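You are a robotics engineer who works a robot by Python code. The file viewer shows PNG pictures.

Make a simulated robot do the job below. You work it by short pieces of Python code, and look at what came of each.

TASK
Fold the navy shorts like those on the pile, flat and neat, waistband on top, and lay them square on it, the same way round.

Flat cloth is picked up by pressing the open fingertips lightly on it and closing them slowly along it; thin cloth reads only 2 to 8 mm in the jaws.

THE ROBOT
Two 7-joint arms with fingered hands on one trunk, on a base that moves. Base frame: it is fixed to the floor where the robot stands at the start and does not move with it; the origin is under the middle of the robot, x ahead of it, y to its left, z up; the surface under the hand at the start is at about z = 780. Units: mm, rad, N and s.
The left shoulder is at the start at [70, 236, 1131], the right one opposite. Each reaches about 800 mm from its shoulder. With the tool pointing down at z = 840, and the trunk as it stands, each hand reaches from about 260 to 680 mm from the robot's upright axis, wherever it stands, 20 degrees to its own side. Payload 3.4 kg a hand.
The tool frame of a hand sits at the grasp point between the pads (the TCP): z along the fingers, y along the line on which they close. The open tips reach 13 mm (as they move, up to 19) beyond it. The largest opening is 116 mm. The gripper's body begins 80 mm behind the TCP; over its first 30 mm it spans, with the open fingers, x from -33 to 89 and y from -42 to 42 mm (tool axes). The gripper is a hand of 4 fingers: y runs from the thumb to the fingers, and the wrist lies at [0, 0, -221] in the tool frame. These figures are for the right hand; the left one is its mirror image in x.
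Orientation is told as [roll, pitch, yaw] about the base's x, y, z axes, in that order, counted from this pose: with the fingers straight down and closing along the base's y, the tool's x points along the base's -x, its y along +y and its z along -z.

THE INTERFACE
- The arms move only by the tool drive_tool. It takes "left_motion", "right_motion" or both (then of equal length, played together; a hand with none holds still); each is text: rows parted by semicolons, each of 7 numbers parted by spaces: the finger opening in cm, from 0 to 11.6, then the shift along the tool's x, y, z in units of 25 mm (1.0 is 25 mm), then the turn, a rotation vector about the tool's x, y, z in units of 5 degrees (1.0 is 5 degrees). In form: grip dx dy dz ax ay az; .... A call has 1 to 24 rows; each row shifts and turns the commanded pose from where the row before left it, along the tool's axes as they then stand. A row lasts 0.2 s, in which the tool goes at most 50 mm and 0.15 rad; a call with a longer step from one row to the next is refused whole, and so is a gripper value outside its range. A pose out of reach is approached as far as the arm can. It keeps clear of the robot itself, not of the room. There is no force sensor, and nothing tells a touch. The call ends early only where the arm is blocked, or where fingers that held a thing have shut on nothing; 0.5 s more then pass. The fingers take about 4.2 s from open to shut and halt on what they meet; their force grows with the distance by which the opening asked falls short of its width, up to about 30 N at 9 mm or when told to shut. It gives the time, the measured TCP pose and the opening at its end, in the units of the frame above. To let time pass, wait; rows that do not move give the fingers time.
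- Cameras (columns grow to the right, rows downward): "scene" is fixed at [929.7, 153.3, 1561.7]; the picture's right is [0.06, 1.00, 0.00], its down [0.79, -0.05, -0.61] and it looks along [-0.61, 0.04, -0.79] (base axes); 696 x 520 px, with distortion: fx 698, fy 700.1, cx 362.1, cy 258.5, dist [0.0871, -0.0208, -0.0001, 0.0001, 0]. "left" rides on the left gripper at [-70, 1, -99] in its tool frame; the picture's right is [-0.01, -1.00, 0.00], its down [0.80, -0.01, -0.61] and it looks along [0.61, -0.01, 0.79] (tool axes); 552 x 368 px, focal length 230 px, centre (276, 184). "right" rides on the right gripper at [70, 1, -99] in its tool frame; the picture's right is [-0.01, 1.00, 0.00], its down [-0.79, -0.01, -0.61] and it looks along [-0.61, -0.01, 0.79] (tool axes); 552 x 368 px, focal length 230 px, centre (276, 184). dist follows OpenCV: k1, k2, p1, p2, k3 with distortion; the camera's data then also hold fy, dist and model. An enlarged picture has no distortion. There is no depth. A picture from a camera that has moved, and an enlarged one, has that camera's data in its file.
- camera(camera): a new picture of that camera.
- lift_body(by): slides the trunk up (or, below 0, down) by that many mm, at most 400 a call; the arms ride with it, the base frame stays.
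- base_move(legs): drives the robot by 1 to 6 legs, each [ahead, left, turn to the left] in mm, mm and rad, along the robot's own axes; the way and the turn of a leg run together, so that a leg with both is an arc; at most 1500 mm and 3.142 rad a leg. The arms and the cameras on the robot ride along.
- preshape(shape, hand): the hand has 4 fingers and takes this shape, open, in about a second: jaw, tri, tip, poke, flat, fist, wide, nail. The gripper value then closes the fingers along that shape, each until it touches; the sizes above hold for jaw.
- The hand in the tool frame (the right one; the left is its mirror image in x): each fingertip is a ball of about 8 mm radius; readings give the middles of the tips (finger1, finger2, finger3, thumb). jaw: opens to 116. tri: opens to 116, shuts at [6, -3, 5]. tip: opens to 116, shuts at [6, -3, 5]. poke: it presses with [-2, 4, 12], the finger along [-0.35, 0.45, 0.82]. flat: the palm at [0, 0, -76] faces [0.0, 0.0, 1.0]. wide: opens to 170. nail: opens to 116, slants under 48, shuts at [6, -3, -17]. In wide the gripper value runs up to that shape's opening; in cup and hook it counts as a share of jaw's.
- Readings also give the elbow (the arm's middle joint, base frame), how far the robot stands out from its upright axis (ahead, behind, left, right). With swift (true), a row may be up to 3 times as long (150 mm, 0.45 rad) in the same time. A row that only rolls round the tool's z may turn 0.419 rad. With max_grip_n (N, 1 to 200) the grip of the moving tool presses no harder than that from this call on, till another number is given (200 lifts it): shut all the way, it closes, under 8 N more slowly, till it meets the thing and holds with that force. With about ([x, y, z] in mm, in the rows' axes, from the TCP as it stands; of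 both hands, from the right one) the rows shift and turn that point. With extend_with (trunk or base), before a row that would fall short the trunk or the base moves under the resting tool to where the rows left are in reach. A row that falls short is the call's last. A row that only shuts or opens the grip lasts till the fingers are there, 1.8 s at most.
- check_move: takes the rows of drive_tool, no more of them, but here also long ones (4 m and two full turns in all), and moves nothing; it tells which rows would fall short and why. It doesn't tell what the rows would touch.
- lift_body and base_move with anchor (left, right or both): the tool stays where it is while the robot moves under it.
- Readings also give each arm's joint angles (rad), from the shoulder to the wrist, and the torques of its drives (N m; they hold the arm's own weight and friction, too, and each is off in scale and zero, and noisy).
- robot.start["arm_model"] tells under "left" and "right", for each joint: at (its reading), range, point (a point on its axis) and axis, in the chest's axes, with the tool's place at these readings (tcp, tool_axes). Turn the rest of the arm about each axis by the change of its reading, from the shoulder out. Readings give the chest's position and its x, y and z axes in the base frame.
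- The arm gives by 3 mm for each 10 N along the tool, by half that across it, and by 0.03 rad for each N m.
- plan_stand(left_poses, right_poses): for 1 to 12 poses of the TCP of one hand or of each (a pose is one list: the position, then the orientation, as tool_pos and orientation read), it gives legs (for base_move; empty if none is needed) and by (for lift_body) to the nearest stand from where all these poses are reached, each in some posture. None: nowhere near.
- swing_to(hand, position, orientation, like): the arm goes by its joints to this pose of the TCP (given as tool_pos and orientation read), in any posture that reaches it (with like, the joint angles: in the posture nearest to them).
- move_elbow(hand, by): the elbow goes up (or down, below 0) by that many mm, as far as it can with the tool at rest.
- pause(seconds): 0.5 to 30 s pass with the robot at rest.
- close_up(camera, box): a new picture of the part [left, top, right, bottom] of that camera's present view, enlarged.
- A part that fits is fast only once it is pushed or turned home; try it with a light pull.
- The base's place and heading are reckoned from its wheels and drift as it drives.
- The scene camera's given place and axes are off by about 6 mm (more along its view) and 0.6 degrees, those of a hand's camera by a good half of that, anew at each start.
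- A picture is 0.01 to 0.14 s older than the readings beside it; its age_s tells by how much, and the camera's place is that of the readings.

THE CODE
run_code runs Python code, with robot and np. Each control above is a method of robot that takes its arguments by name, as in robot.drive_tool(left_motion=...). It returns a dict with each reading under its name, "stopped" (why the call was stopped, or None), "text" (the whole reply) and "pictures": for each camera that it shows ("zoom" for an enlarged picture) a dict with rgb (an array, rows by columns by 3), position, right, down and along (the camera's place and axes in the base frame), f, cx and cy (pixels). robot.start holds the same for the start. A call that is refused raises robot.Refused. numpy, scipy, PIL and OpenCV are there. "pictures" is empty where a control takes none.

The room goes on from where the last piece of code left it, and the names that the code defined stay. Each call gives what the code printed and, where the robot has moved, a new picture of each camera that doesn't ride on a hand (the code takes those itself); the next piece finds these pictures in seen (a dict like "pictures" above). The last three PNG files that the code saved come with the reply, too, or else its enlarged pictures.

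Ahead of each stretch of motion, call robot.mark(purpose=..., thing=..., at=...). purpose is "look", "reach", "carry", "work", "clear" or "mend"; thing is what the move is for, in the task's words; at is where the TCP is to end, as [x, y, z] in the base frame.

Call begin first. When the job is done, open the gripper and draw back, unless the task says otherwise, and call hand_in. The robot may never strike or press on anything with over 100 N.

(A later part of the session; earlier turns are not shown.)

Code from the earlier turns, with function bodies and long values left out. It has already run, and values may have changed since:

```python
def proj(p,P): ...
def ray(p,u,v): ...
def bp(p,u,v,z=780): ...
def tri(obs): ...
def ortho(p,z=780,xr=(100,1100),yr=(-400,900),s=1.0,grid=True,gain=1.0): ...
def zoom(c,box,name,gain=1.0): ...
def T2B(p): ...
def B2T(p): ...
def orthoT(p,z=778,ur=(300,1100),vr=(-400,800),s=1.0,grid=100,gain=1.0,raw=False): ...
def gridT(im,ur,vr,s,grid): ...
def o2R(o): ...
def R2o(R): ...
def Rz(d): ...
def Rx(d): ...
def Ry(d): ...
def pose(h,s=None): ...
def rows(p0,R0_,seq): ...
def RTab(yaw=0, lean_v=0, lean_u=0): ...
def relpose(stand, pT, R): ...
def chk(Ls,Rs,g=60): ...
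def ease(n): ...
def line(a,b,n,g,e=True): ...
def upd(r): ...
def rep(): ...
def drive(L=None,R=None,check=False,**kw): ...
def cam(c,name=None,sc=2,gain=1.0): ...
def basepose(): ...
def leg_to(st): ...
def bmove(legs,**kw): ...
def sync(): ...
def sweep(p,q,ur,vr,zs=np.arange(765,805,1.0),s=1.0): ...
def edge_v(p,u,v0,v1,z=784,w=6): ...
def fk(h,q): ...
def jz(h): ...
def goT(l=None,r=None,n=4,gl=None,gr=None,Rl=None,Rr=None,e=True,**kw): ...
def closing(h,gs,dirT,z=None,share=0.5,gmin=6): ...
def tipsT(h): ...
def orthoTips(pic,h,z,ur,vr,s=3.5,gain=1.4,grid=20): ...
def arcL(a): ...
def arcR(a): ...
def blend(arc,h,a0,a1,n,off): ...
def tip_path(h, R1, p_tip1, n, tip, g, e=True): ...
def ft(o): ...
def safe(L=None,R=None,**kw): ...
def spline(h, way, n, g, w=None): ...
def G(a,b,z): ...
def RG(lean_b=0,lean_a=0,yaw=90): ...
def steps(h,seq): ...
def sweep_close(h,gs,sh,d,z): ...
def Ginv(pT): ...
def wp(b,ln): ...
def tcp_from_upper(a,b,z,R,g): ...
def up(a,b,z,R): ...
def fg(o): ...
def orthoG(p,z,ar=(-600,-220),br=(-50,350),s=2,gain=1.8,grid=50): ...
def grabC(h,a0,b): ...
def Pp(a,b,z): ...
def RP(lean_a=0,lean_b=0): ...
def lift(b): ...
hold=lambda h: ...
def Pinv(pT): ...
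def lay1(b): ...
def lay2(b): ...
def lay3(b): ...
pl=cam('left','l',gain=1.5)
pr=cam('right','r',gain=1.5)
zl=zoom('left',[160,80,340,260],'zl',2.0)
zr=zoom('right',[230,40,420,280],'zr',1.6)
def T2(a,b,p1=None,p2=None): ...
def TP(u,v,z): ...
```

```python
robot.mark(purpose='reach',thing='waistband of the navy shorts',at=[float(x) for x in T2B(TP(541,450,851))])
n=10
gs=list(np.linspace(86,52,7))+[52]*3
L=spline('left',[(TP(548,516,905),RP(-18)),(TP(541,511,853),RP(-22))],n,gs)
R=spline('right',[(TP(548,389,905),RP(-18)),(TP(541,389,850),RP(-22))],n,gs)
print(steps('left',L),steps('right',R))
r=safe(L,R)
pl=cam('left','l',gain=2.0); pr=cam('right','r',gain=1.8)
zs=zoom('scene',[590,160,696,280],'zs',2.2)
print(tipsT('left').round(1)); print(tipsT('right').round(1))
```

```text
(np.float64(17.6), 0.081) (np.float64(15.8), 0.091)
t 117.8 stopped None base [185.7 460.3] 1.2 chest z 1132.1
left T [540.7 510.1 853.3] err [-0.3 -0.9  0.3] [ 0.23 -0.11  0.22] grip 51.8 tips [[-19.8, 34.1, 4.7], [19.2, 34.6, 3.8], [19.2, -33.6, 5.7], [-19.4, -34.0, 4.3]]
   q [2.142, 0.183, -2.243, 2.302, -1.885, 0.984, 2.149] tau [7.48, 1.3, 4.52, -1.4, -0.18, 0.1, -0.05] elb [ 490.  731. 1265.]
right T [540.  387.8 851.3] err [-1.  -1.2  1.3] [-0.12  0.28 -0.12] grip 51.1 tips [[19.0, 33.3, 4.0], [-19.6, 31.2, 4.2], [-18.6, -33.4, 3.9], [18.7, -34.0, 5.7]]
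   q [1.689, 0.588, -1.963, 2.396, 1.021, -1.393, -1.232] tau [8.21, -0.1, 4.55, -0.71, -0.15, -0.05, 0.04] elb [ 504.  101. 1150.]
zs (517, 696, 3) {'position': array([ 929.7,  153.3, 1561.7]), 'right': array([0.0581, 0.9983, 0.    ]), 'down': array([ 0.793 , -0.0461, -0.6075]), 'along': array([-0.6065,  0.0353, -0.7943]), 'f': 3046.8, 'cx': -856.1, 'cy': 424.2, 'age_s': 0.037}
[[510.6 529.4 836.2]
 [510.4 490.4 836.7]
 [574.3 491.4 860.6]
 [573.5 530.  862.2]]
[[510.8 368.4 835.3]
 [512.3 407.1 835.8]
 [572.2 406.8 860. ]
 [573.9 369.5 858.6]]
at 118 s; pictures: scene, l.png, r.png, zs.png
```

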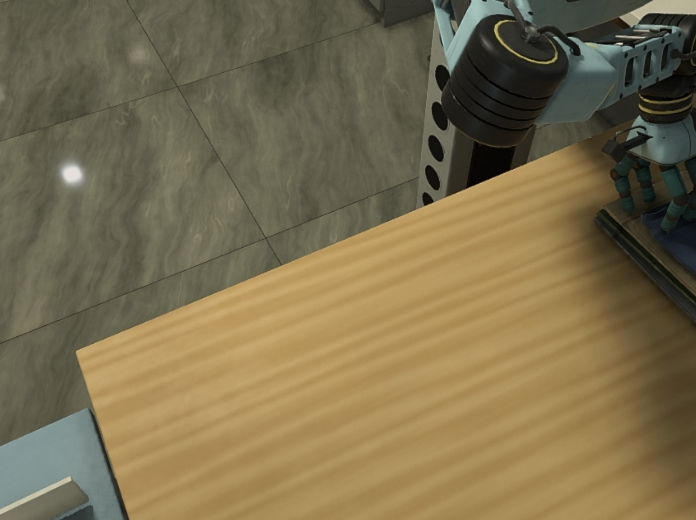

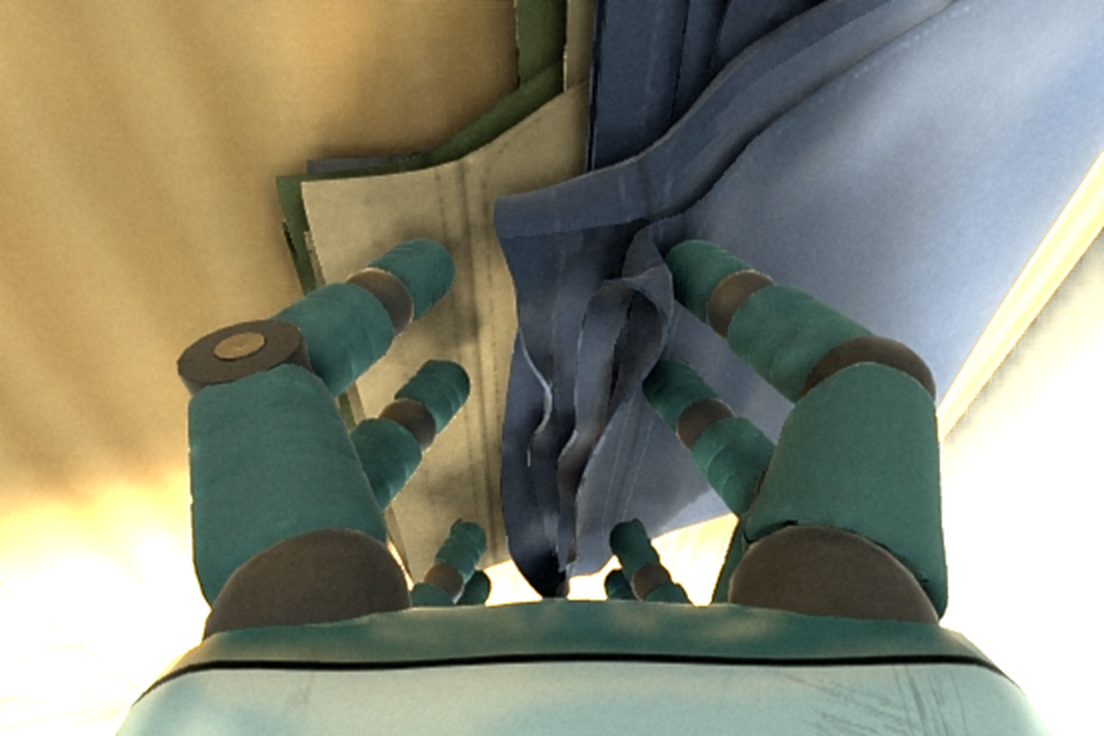

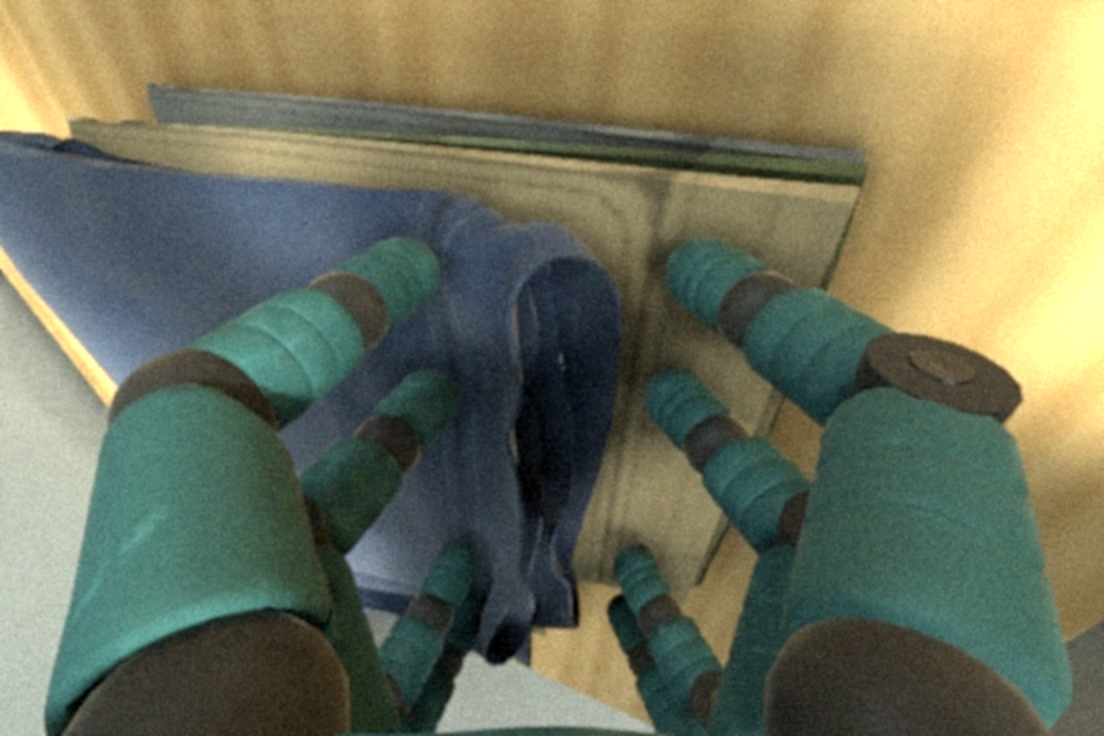

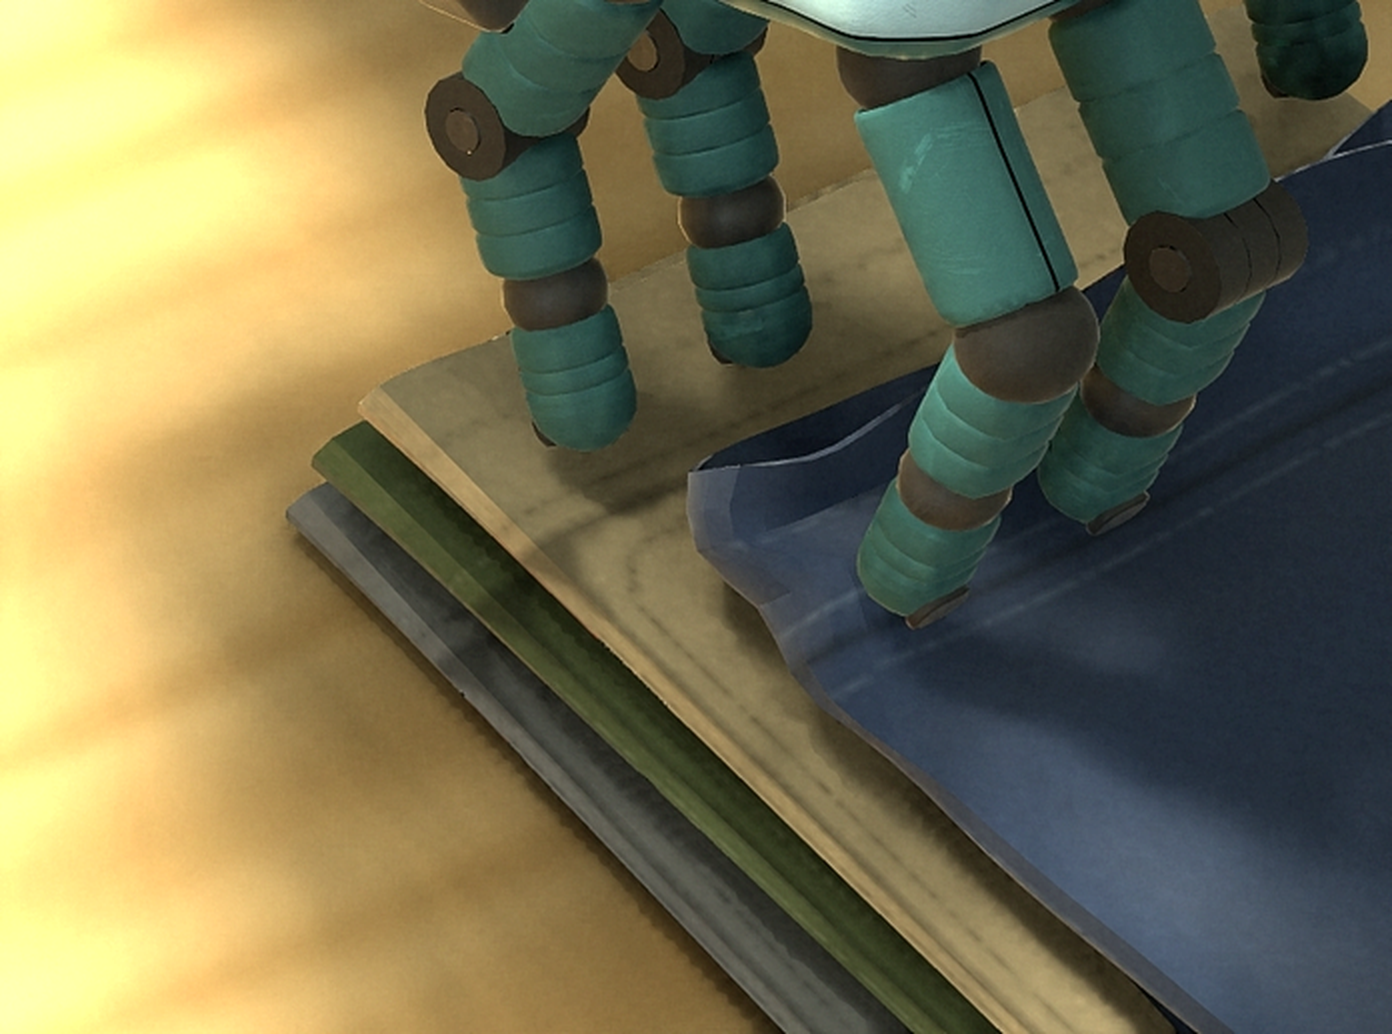

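```python
robot.mark(purpose='work',thing='waistband of the navy shorts',at=[float(x) for x in T2B(TP(544,450,847))])
n=9
gs=[45,38,31,24,17,10,4,0,0]
L=spline('left',[(TP(544,511,850),RP(-22))],n,gs)
R=spline('right',[(TP(544,389,843),RP(-22))],n,gs)
r=safe(L,R)
pl=cam('left','l',gain=2.0); pr=cam('right','r',gain=1.8)
zs=zoom('scene',[590,160,696,280],'zs',2.2)
print(tipsT('left').round(1)); print(tipsT('right').round(1))
```

```text
t 121.6 stopped None base [185.7 460.3] 1.2 chest z 1132.0
left T [544.3 510.2 850. ] err [ 0.3 -0.8  0. ] [ 0.23 -0.11  0.11] grip 13.7 tips [[-19.2, 6.6, 0.1], [19.6, 8.0, 2.0], [19.1, -8.0, 1.9], [-19.5, -11.1, 2.1]]
   q [2.131, 0.182, -2.25, 2.288, -1.892, 0.979, 2.142] tau [7.75, 0.68, 3.55, -1.84, -0.33, 0.2, 0.08] elb [ 491.  730. 1262.]
right T [543.  387.3 843.9] err [-1.  -1.7  0.9] [-0.23  0.11 -0.12] grip 12.9 tips [[19.0, 4.2, 0.0], [-19.4, 5.6, 1.6], [-18.0, -5.6, 1.2], [18.8, -11.2, 2.3]]
   q [1.676, 0.586, -1.979, 2.381, 0.995, -1.381, -1.236] tau [9.26, -0.24, 4.82, -0.86, -0.45, -0.28, 0.1] elb [ 504.  101. 1146.]
zs (517, 696, 3) {'position': array([ 929.7,  153.3, 1561.7]), 'right': array([0.0581, 0.9983, 0.    ]), 'down': array([ 0.793 , -0.0461, -0.6075]), 'along': array([-0.6065,  0.0353, -0.7943]), 'f': 3046.8, 'cx': -856.1, 'cy': 424.2, 'age_s': 0.039}
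[[537.9 529.3 847.5]
 [538.  490.5 845.1]
 [552.7 491.2 851.2]
 [555.1 529.8 852.3]]
[[539.3 368.3 842.4]
 [538.1 406.7 840.3]
 [548.4 405.4 844.8]
 [554.4 368.7 846. ]]
at 122 s; pictures: scene, l.png, r.png, zs.png
```

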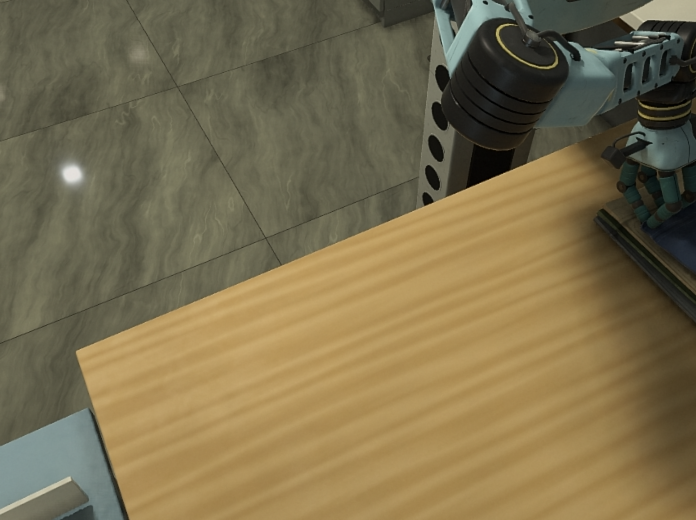

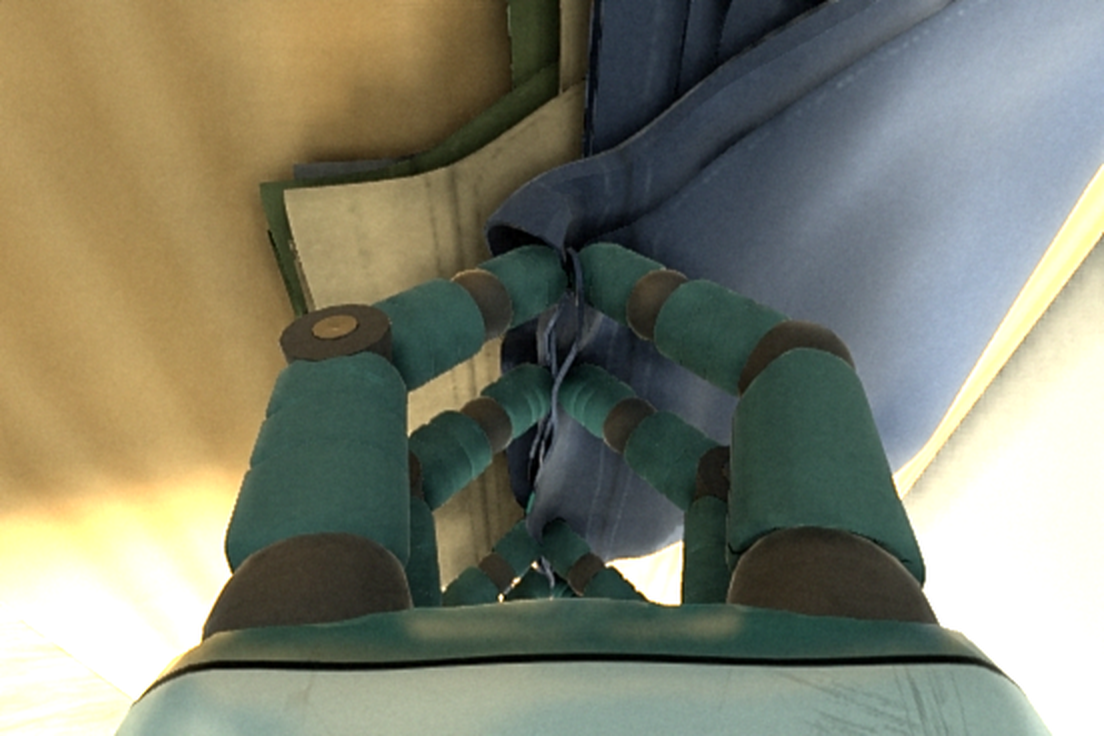

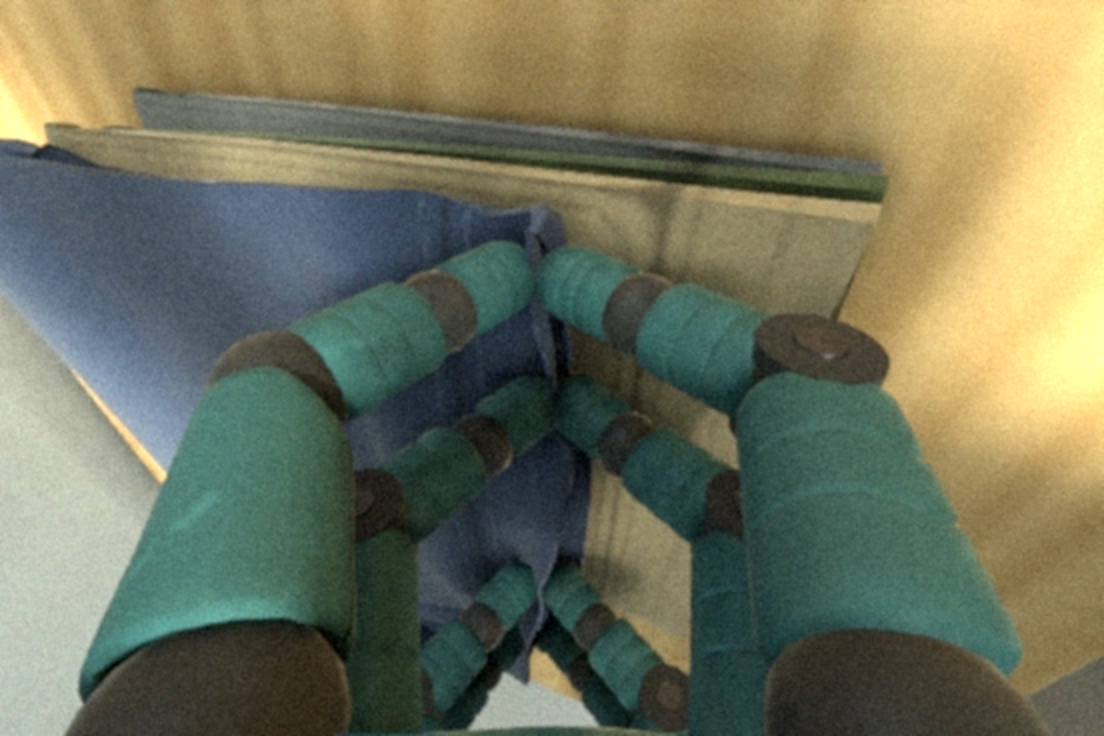

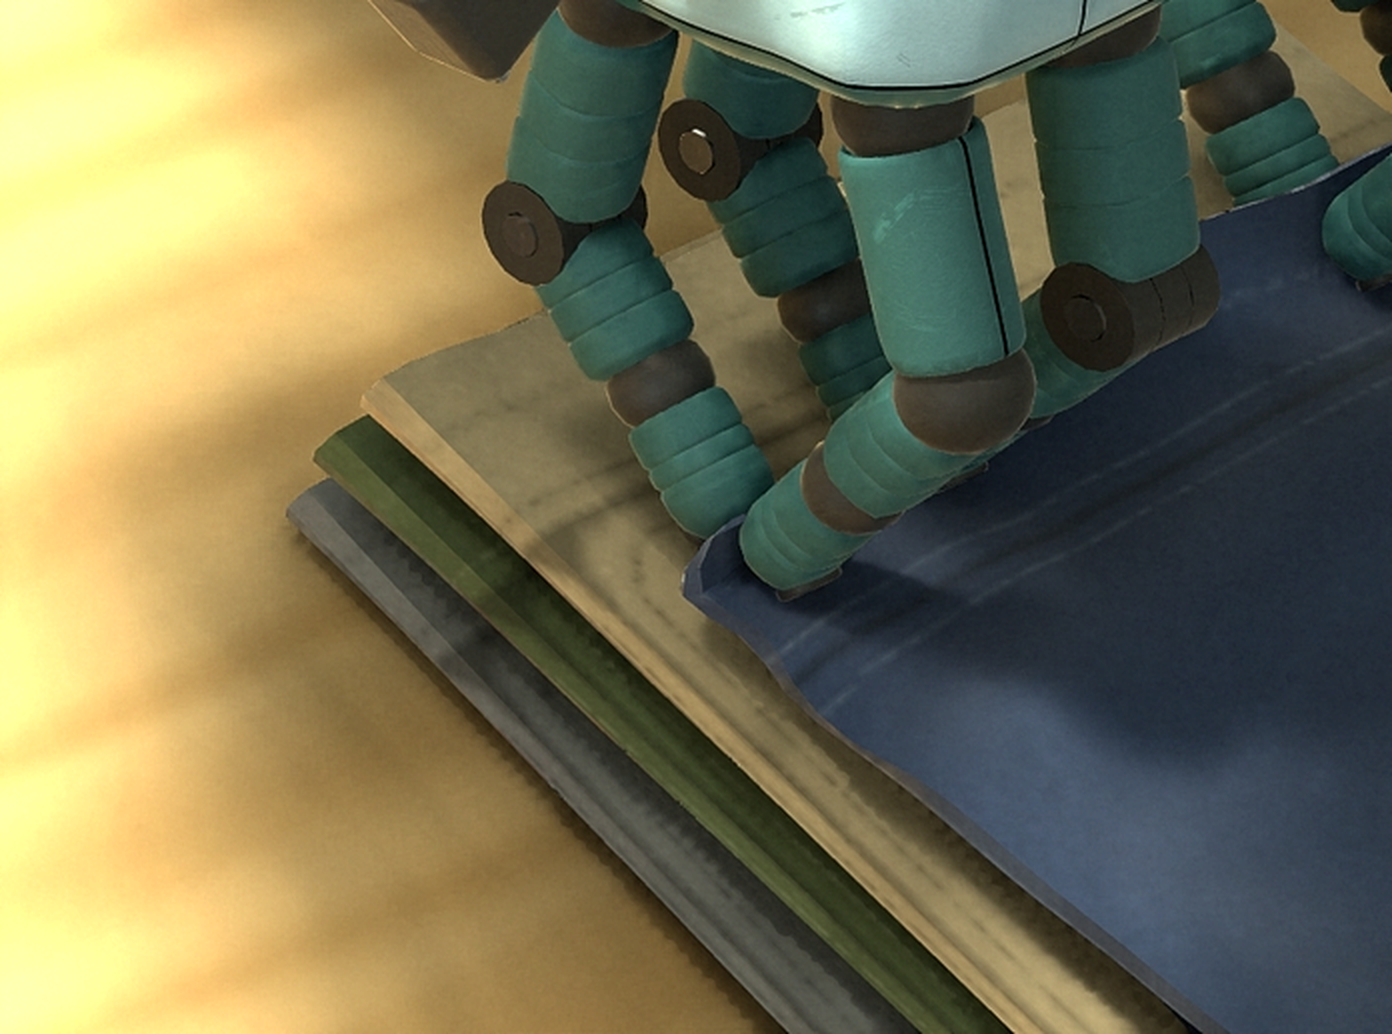

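```python
zl=zoom('left',[225,70,345,220],'zl',2.6)
zr=zoom('right',[220,90,340,300],'zr',2.2)
```

```text
zl (368, 552, 3) {'position': array([212.4, 739.2, 942.2]), 'right': array([0.8306, 0.4106, 0.3763]), 'down': array([ 0.1488, -0.8147,  0.5605]), 'along': array([ 0.5366, -0.4095, -0.7378]), 'f': 563.7, 'cx': 253.9, 'cy': 279.7, 'age_s': 0.036}
zr (368, 552, 3) {'position': array([325.2, 501.7, 935.1]), 'right': array([-0.8402, -0.3935, -0.3731]), 'down': array([-0.5422,  0.6221,  0.5648]), 'along': array([ 0.0099,  0.6768, -0.7361]), 'f': 402.7, 'cx': 269.0, 'cy': 164.7, 'age_s': 0.043}
at 122 s; pictures: zl.png, zr.png
```

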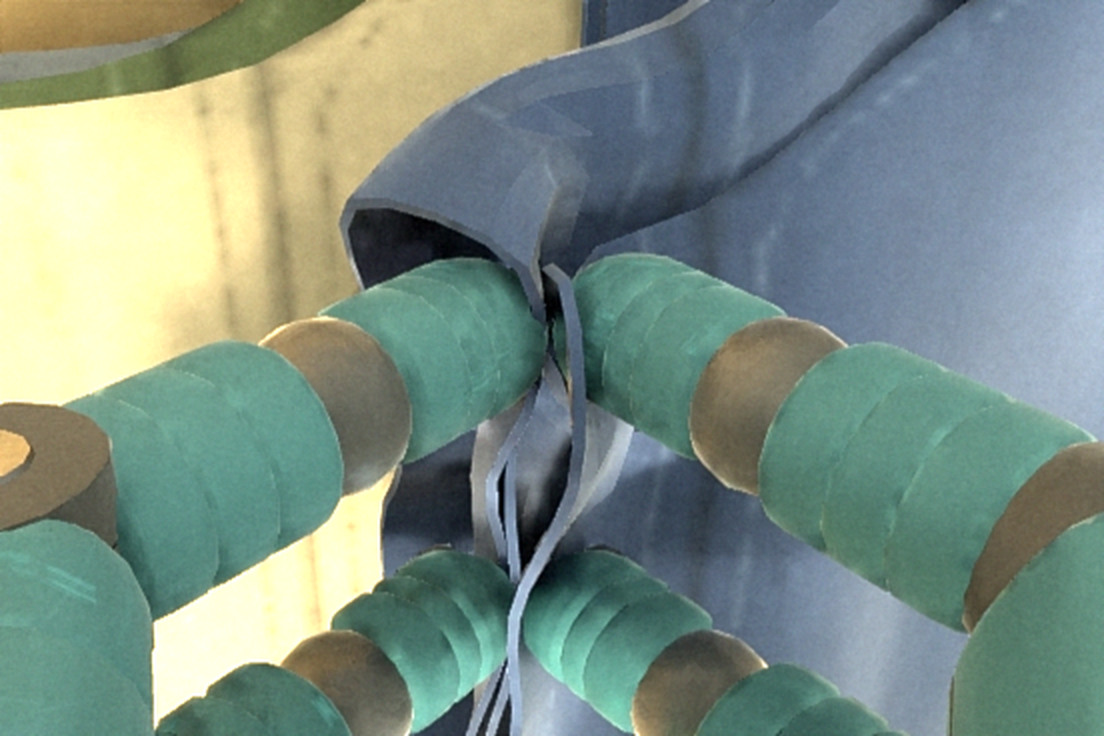

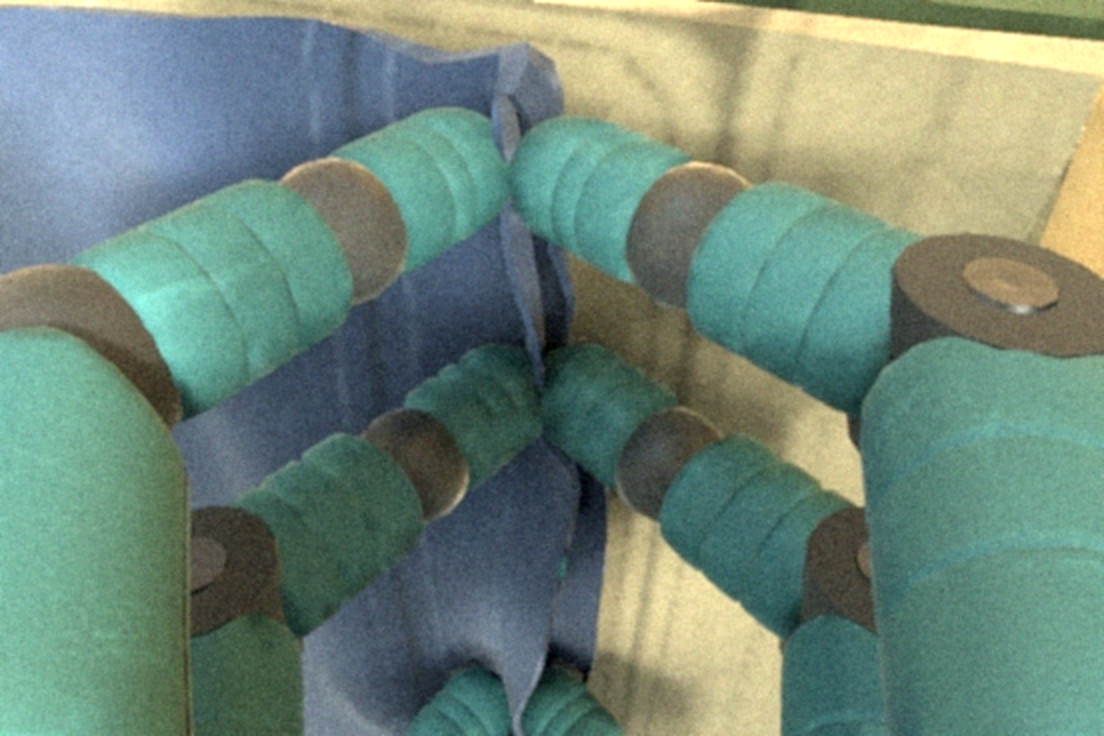

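```python
robot.mark(purpose='work',thing='waistband of the navy shorts',at=[float(x) for x in T2B(TP(492,450,842))])
n=10
L=spline('left',[(TP(520,511,852),RP(-22)),(TP(492,511,843),RP(-22))],n,0)
R=spline('right',[(TP(520,388,847),RP(-22)),(TP(492,388,840),RP(-22))],n,0)
r=safe(L,R)
pl=cam('left','l',gain=2.0); pr=cam('right','r',gain=1.8)
zs=zoom('scene',[590,160,696,280],'zs',2.2)
print(tipsT('left').round(1)); print(tipsT('right').round(1))
```

```text
t 123.8 stopped None base [185.7 460.3] 1.2 chest z 1131.7
left T [493.5 509.8 843.7] err [ 1.5 -1.2  0.7] [ 0.18 -0.29  0.11] grip 13.7 tips [[-19.9, 5.3, 0.9], [19.6, 8.0, 2.0], [19.1, -8.0, 1.9], [-19.5, -11.1, 2.1]]
   q [2.115, 0.113, -2.21, 2.417, -1.958, 1.056, 2.353] tau [5.15, -0.05, 3.61, 0.89, 0.29, -0.51, 0.04] elb [ 494.  711. 1259.]
right T [492.6 387.  840.3] err [ 0.6 -1.   0.3] [-0.23 -0.   -0.18] grip 12.9 tips [[19.0, 4.2, 0.0], [-17.8, 5.6, 2.3], [-18.0, -5.6, 1.2], [18.8, -11.2, 2.3]]
   q [1.637, 0.531, -1.997, 2.513, 0.935, -1.48, -1.059] tau [7.76, -1.21, 4.6, 0.12, -0.04, 0.09, 0.09] elb [ 510.  115. 1137.]
zs (517, 696, 3) {'position': array([ 929.7,  153.3, 1561.7]), 'right': array([0.0581, 0.9983, 0.    ]), 'down': array([ 0.793 , -0.0461, -0.6075]), 'along': array([-0.6065,  0.0353, -0.7943]), 'f': 3046.8, 'cx': -856.1, 'cy': 424.2, 'age_s': 0.041}
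[[488.6 529.6 840.9]
 [487.2 490.1 838.8]
 [501.9 490.8 844.9]
 [504.2 529.5 846. ]]
[[488.9 367.9 838.8]
 [488.1 404.7 836. ]
 [498.  405.  841.2]
 [504.  368.3 842.4]]
at 125 s; pictures: scene, l.png, r.png, zs.png
```

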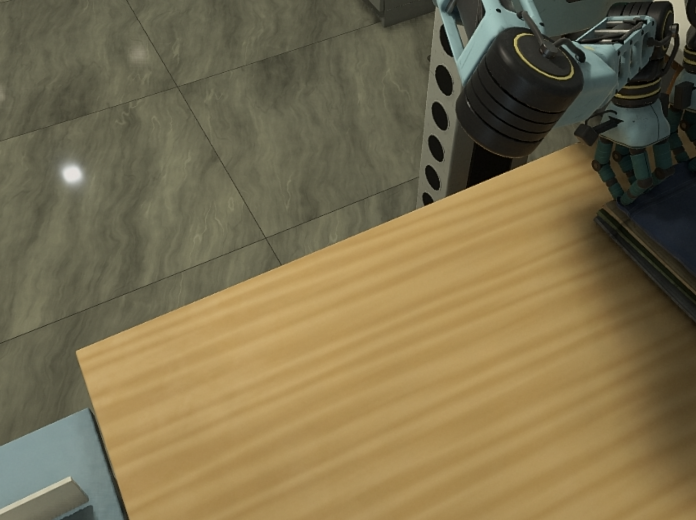

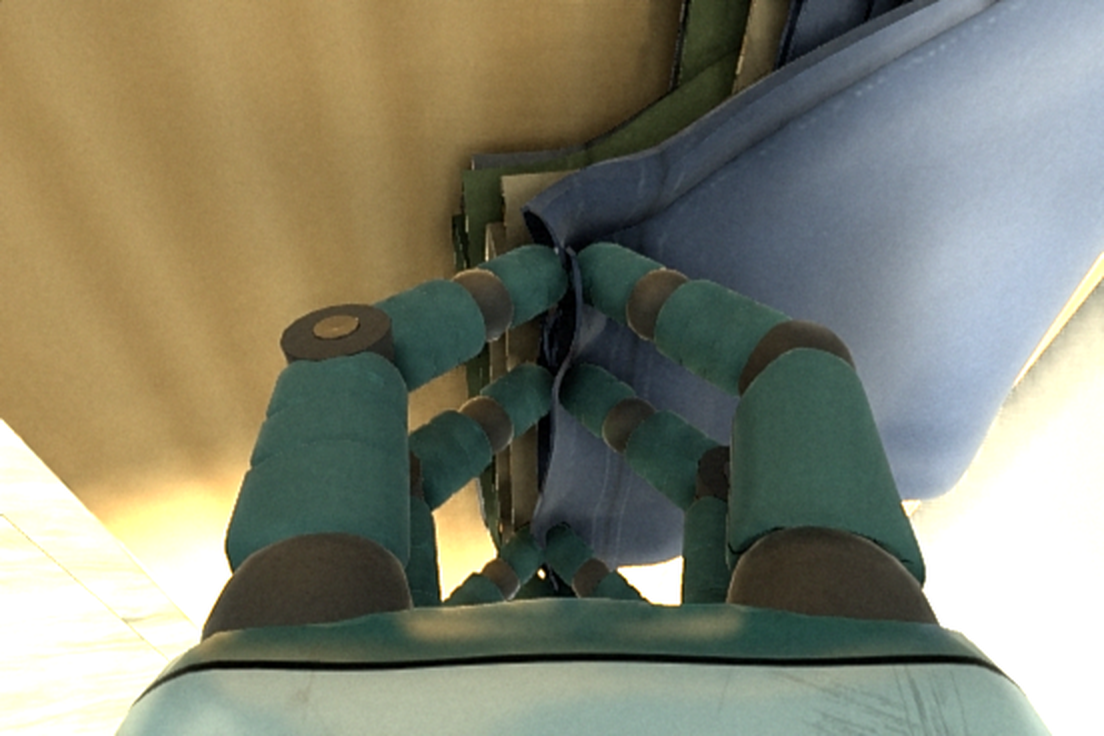

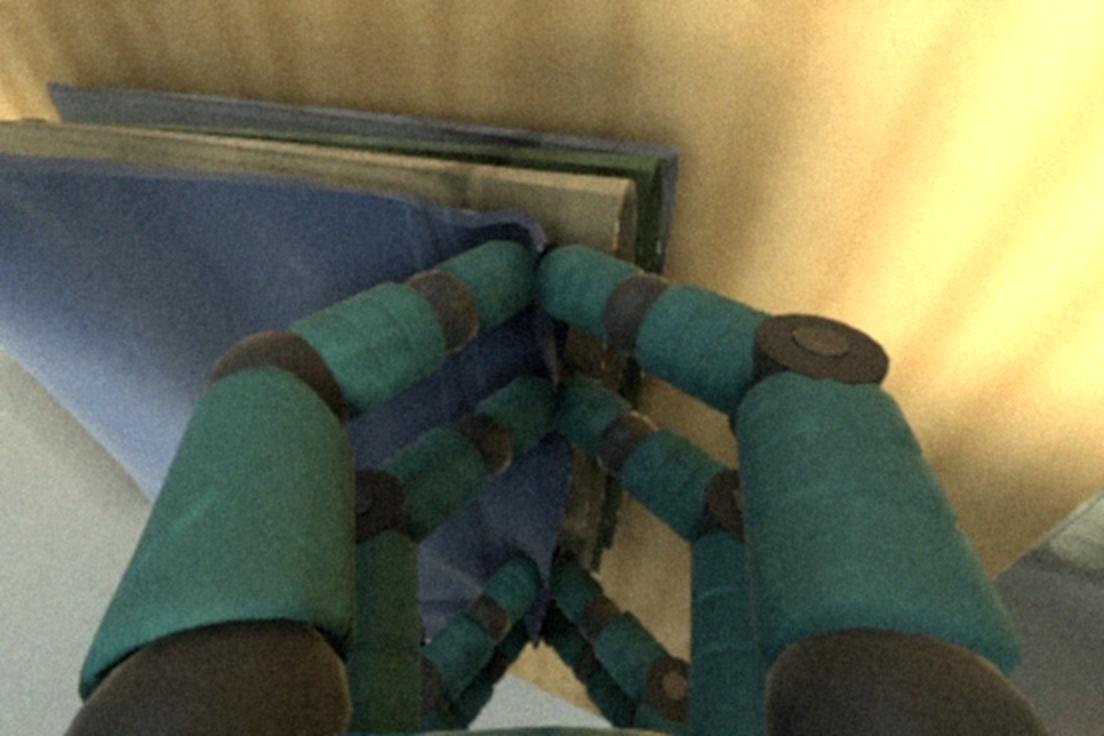

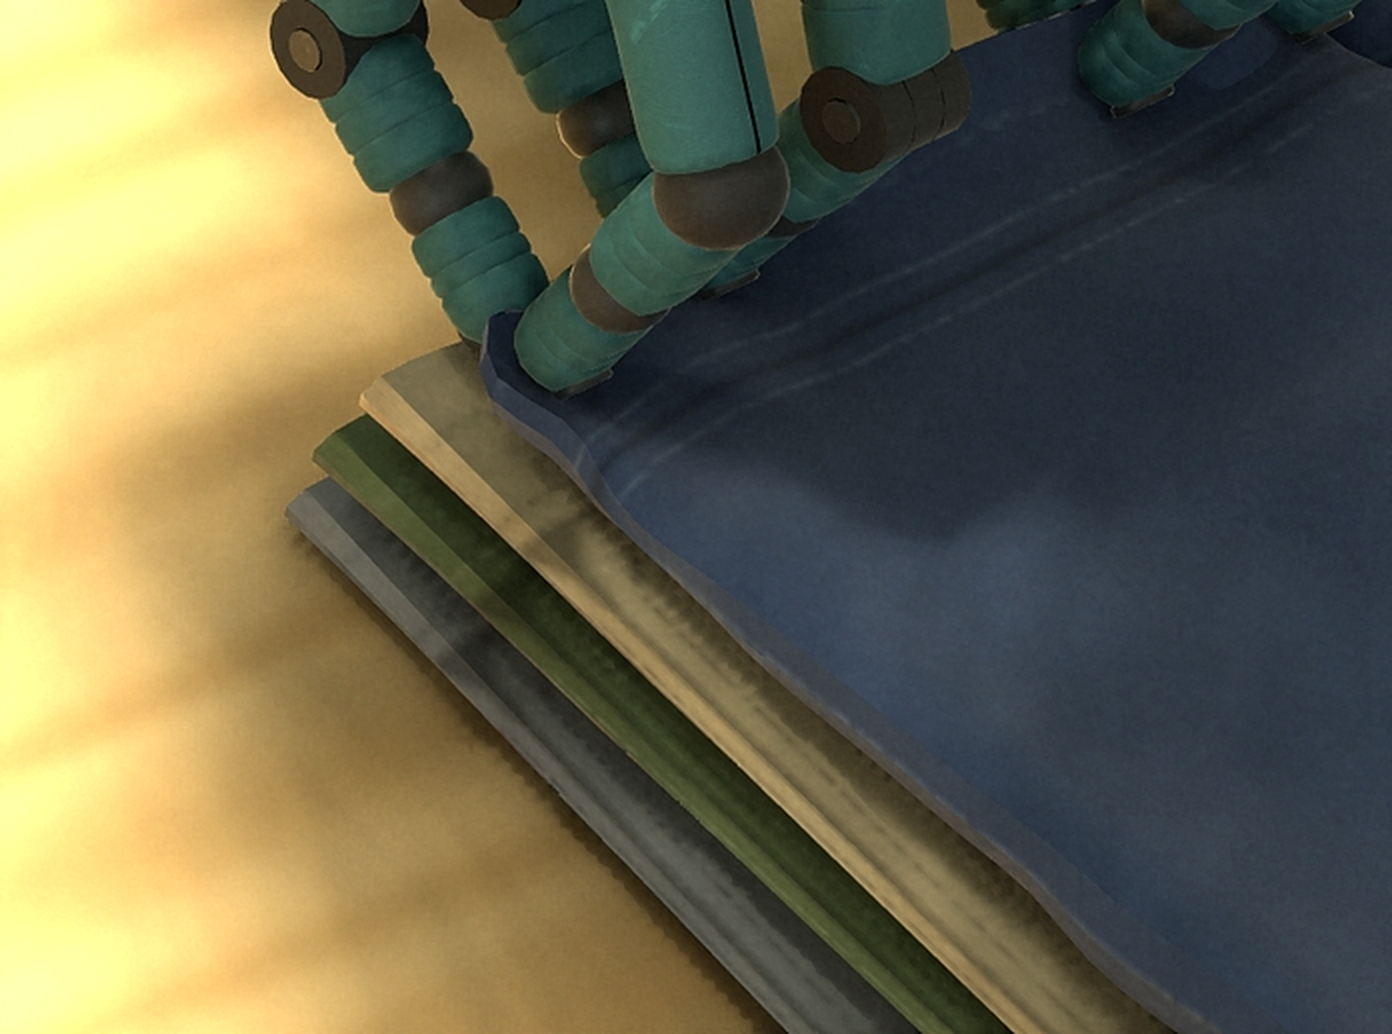

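```python
print('navy seam right',T2((420,202),(603,472),pr,zs))
print('pile seam right',T2((468,175),(548,548),pr,zs))
print('pile corner',T2((620,182),(378,385),pr,zs))
print('navy corner',T2((528,222),(490,325),pr,zs))
for z in (825,835,845):
    print(z,'navy seam left',B2T(bp(pl,655/2,190/2,z)).round(0),'pile corner left',B2T(bp(pl,502/2,177/2,z)).round(0),'R corner',B2T(bp(pl,525/2,208/2,z)).round(0),'hem',B2T(bp(pl,785/2,40/2,z)).round(0),'far right corner',B2T(bp(pl,950/2,490/2,z)).round(0))
zl=zoom('left',[215,50,375,200],'zl',2.6)
zr=zoom('right',[170,60,350,200],'zr',2.4)
```

```text
navy seam right (array([528.9, 356. , 841.4]), [array([-3.3,  7.4]), array([-12.1,   5.4])])
pile seam right (array([526.6, 354.1, 822.4]), [array([-3.3,  6.5]), array([-12.1,   4.1])])
pile corner (array([486. , 352.1, 822.9]), [array([-6.7,  8.5]), array([-15.5,   2.4])])
navy corner (array([498.9, 356.1, 846.2]), [array([-5.6, 10.1]), array([-15.3,   5.6])])
825 navy seam left [531. 544. 825.] pile corner left [487. 550. 825.] R corner [493. 543. 825.] hem [564. 578. 825.] far right corner [909. 240. 825.]
835 navy seam left [524. 547. 835.] pile corner left [484. 553. 835.] R corner [489. 546. 835.] hem [554. 578. 835.] far right corner [868. 270. 835.]
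845 navy seam left [517. 550. 845.] pile corner left [481. 556. 845.] R corner [486. 549. 845.] hem [544. 578. 845.] far right corner [827. 301. 845.]
zl (368, 552, 3) {'position': array([165.7, 717.1, 935.8]), 'right': array([0.8291, 0.4101, 0.3801]), 'down': array([ 0.1464, -0.8153,  0.5602]), 'along': array([ 0.5397, -0.4087, -0.736 ]), 'f': 563.7, 'cx': 229.4, 'cy': 328.7, 'age_s': 0.036}
zr (368, 552, 3) {'position': array([279.1, 480.2, 931.8]), 'right': array([-0.8404, -0.3922, -0.3739]), 'down': array([-0.5417,  0.6229,  0.5644]), 'along': array([ 0.0116,  0.6769, -0.736 ]), 'f': 604.0, 'cx': 318.1, 'cy': 325.9, 'age_s': 0.027}
at 129 s; pictures: zl.png, zr.png
```

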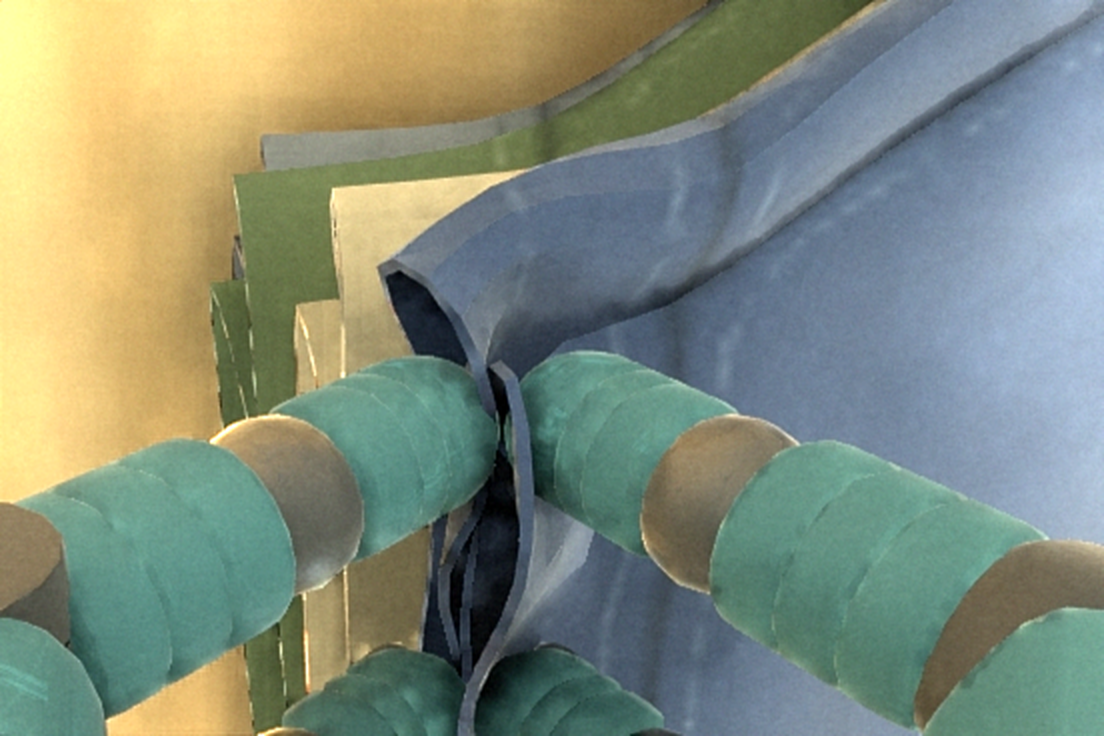

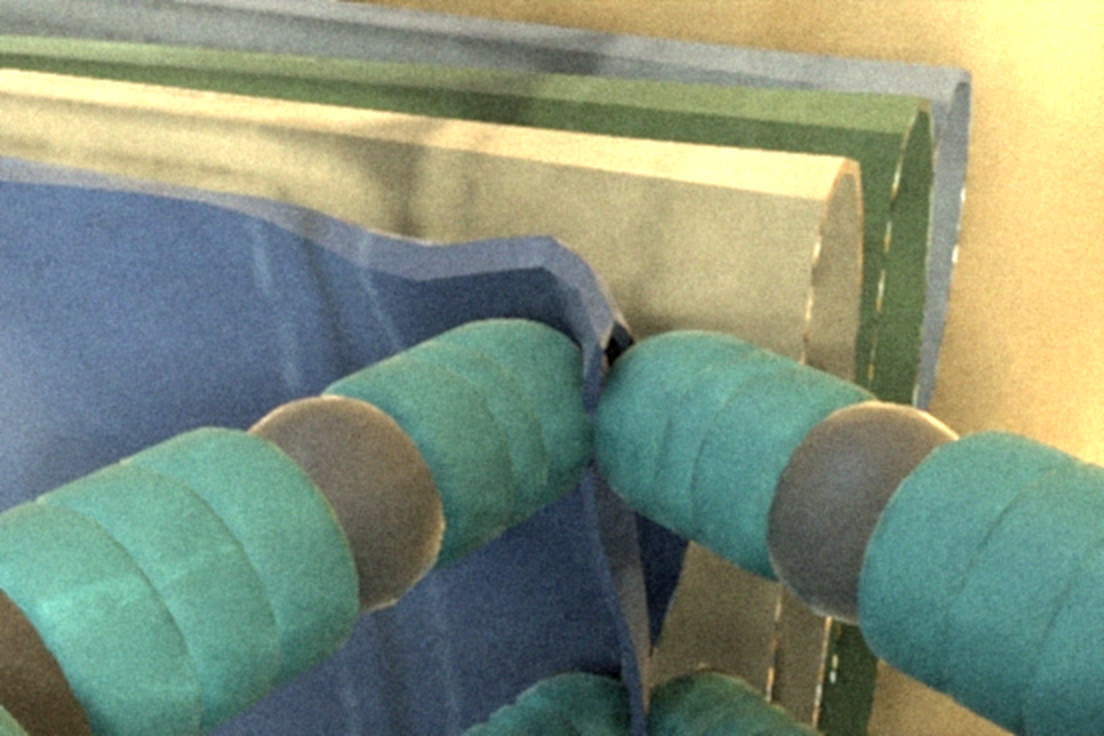

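```python
robot.mark(purpose='work',thing='waistband of the navy shorts',at=[float(x) for x in T2B(TP(461,450,840))])
def tipseq(v,pts,leans,gact,gcmd,side=-1):
    out=[]
    for (u,z),l,ga,gc in zip(pts,leans,gact,gcmd):
        Rm=RP(l); tip=np.array([0,side*(ga/2+8),5.0 if ga>12 else 3.0])
        out.append((T2B(TP(u,v,z))-Rm@tip,Rm,gc))
    return out
leans=[-22,-21,-19,-17,-15,-13,-11,-10,-9,-8,-8,-8]
gcmd =[16,22,28,34,40,40,40,40,40,40,40,40]
gact =[6,16,24,30,36,40,40,40,40,40,40,40]
ptsL=[(503,844),(503,846),(503,849),(503,852),(502,854),(499,855),(495,854),(492,850),(490,846),(489,842),(489,839.5),(489,839)]
ptsR=[(502,841),(502,843),(502,846),(502,849),(501,851),(498,852),(495,851),(492,848),(490,845),(489,841),(489,839),(489,838.5)]
L=tipseq(511,ptsL,leans,gact,gcmd); R=tipseq(388,ptsR,leans,gact,gcmd)
for s in (L,R): print([tuple(B2T(q).round(0)[[0,2]].astype(int).tolist()) for q,_,_ in s])
print(steps('left',L),steps('right',R))
r=safe(L,R)
pl=cam('left','l',gain=2.0); pr=cam('right','r',gain=1.8)
zs=zoom('scene',[590,160,696,280],'zs',2.2)
print(tipsT('left').round(1)); print(tipsT('right').round(1))
```

```text
[(492, 843), (486, 845), (482, 847), (480, 850), (476, 852), (471, 854), (467, 854), (464, 850), (462, 847), (461, 843), (461, 841), (461, 840)]
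[(491, 840), (485, 842), (481, 844), (479, 847), (475, 849), (470, 851), (467, 851), (464, 848), (462, 846), (461, 842), (461, 840), (461, 840)]
(np.float64(5.9), 0.035) (np.float64(5.9), 0.035)
NOT RUN: right hand would fall short: row 2 (row 2: joint 4 at its end (1 is at the shoulder); short by 7.0 mm and 0.017 rad; another posture of the arm reaches the last pose; with extend_with the robot looks for a place from which the rows are in reach)
zs (517, 696, 3) {'position': array([ 929.7,  153.3, 1561.7]), 'right': array([0.0581, 0.9983, 0.    ]), 'down': array([ 0.793 , -0.0461, -0.6075]), 'along': array([-0.6065,  0.0353, -0.7943]), 'f': 3046.8, 'cx': -856.1, 'cy': 424.2, 'age_s': 0.034}
[[488.6 529.6 840.9]
 [487.2 490.1 838.8]
 [501.9 490.8 844.9]
 [504.2 529.5 846. ]]
[[488.9 367.9 838.8]
 [488.1 404.7 836. ]
 [498.  405.  841.2]
 [504.  368.3 842.4]]
at 131 s; pictures: scene, l.png, r.png, zs.png
```

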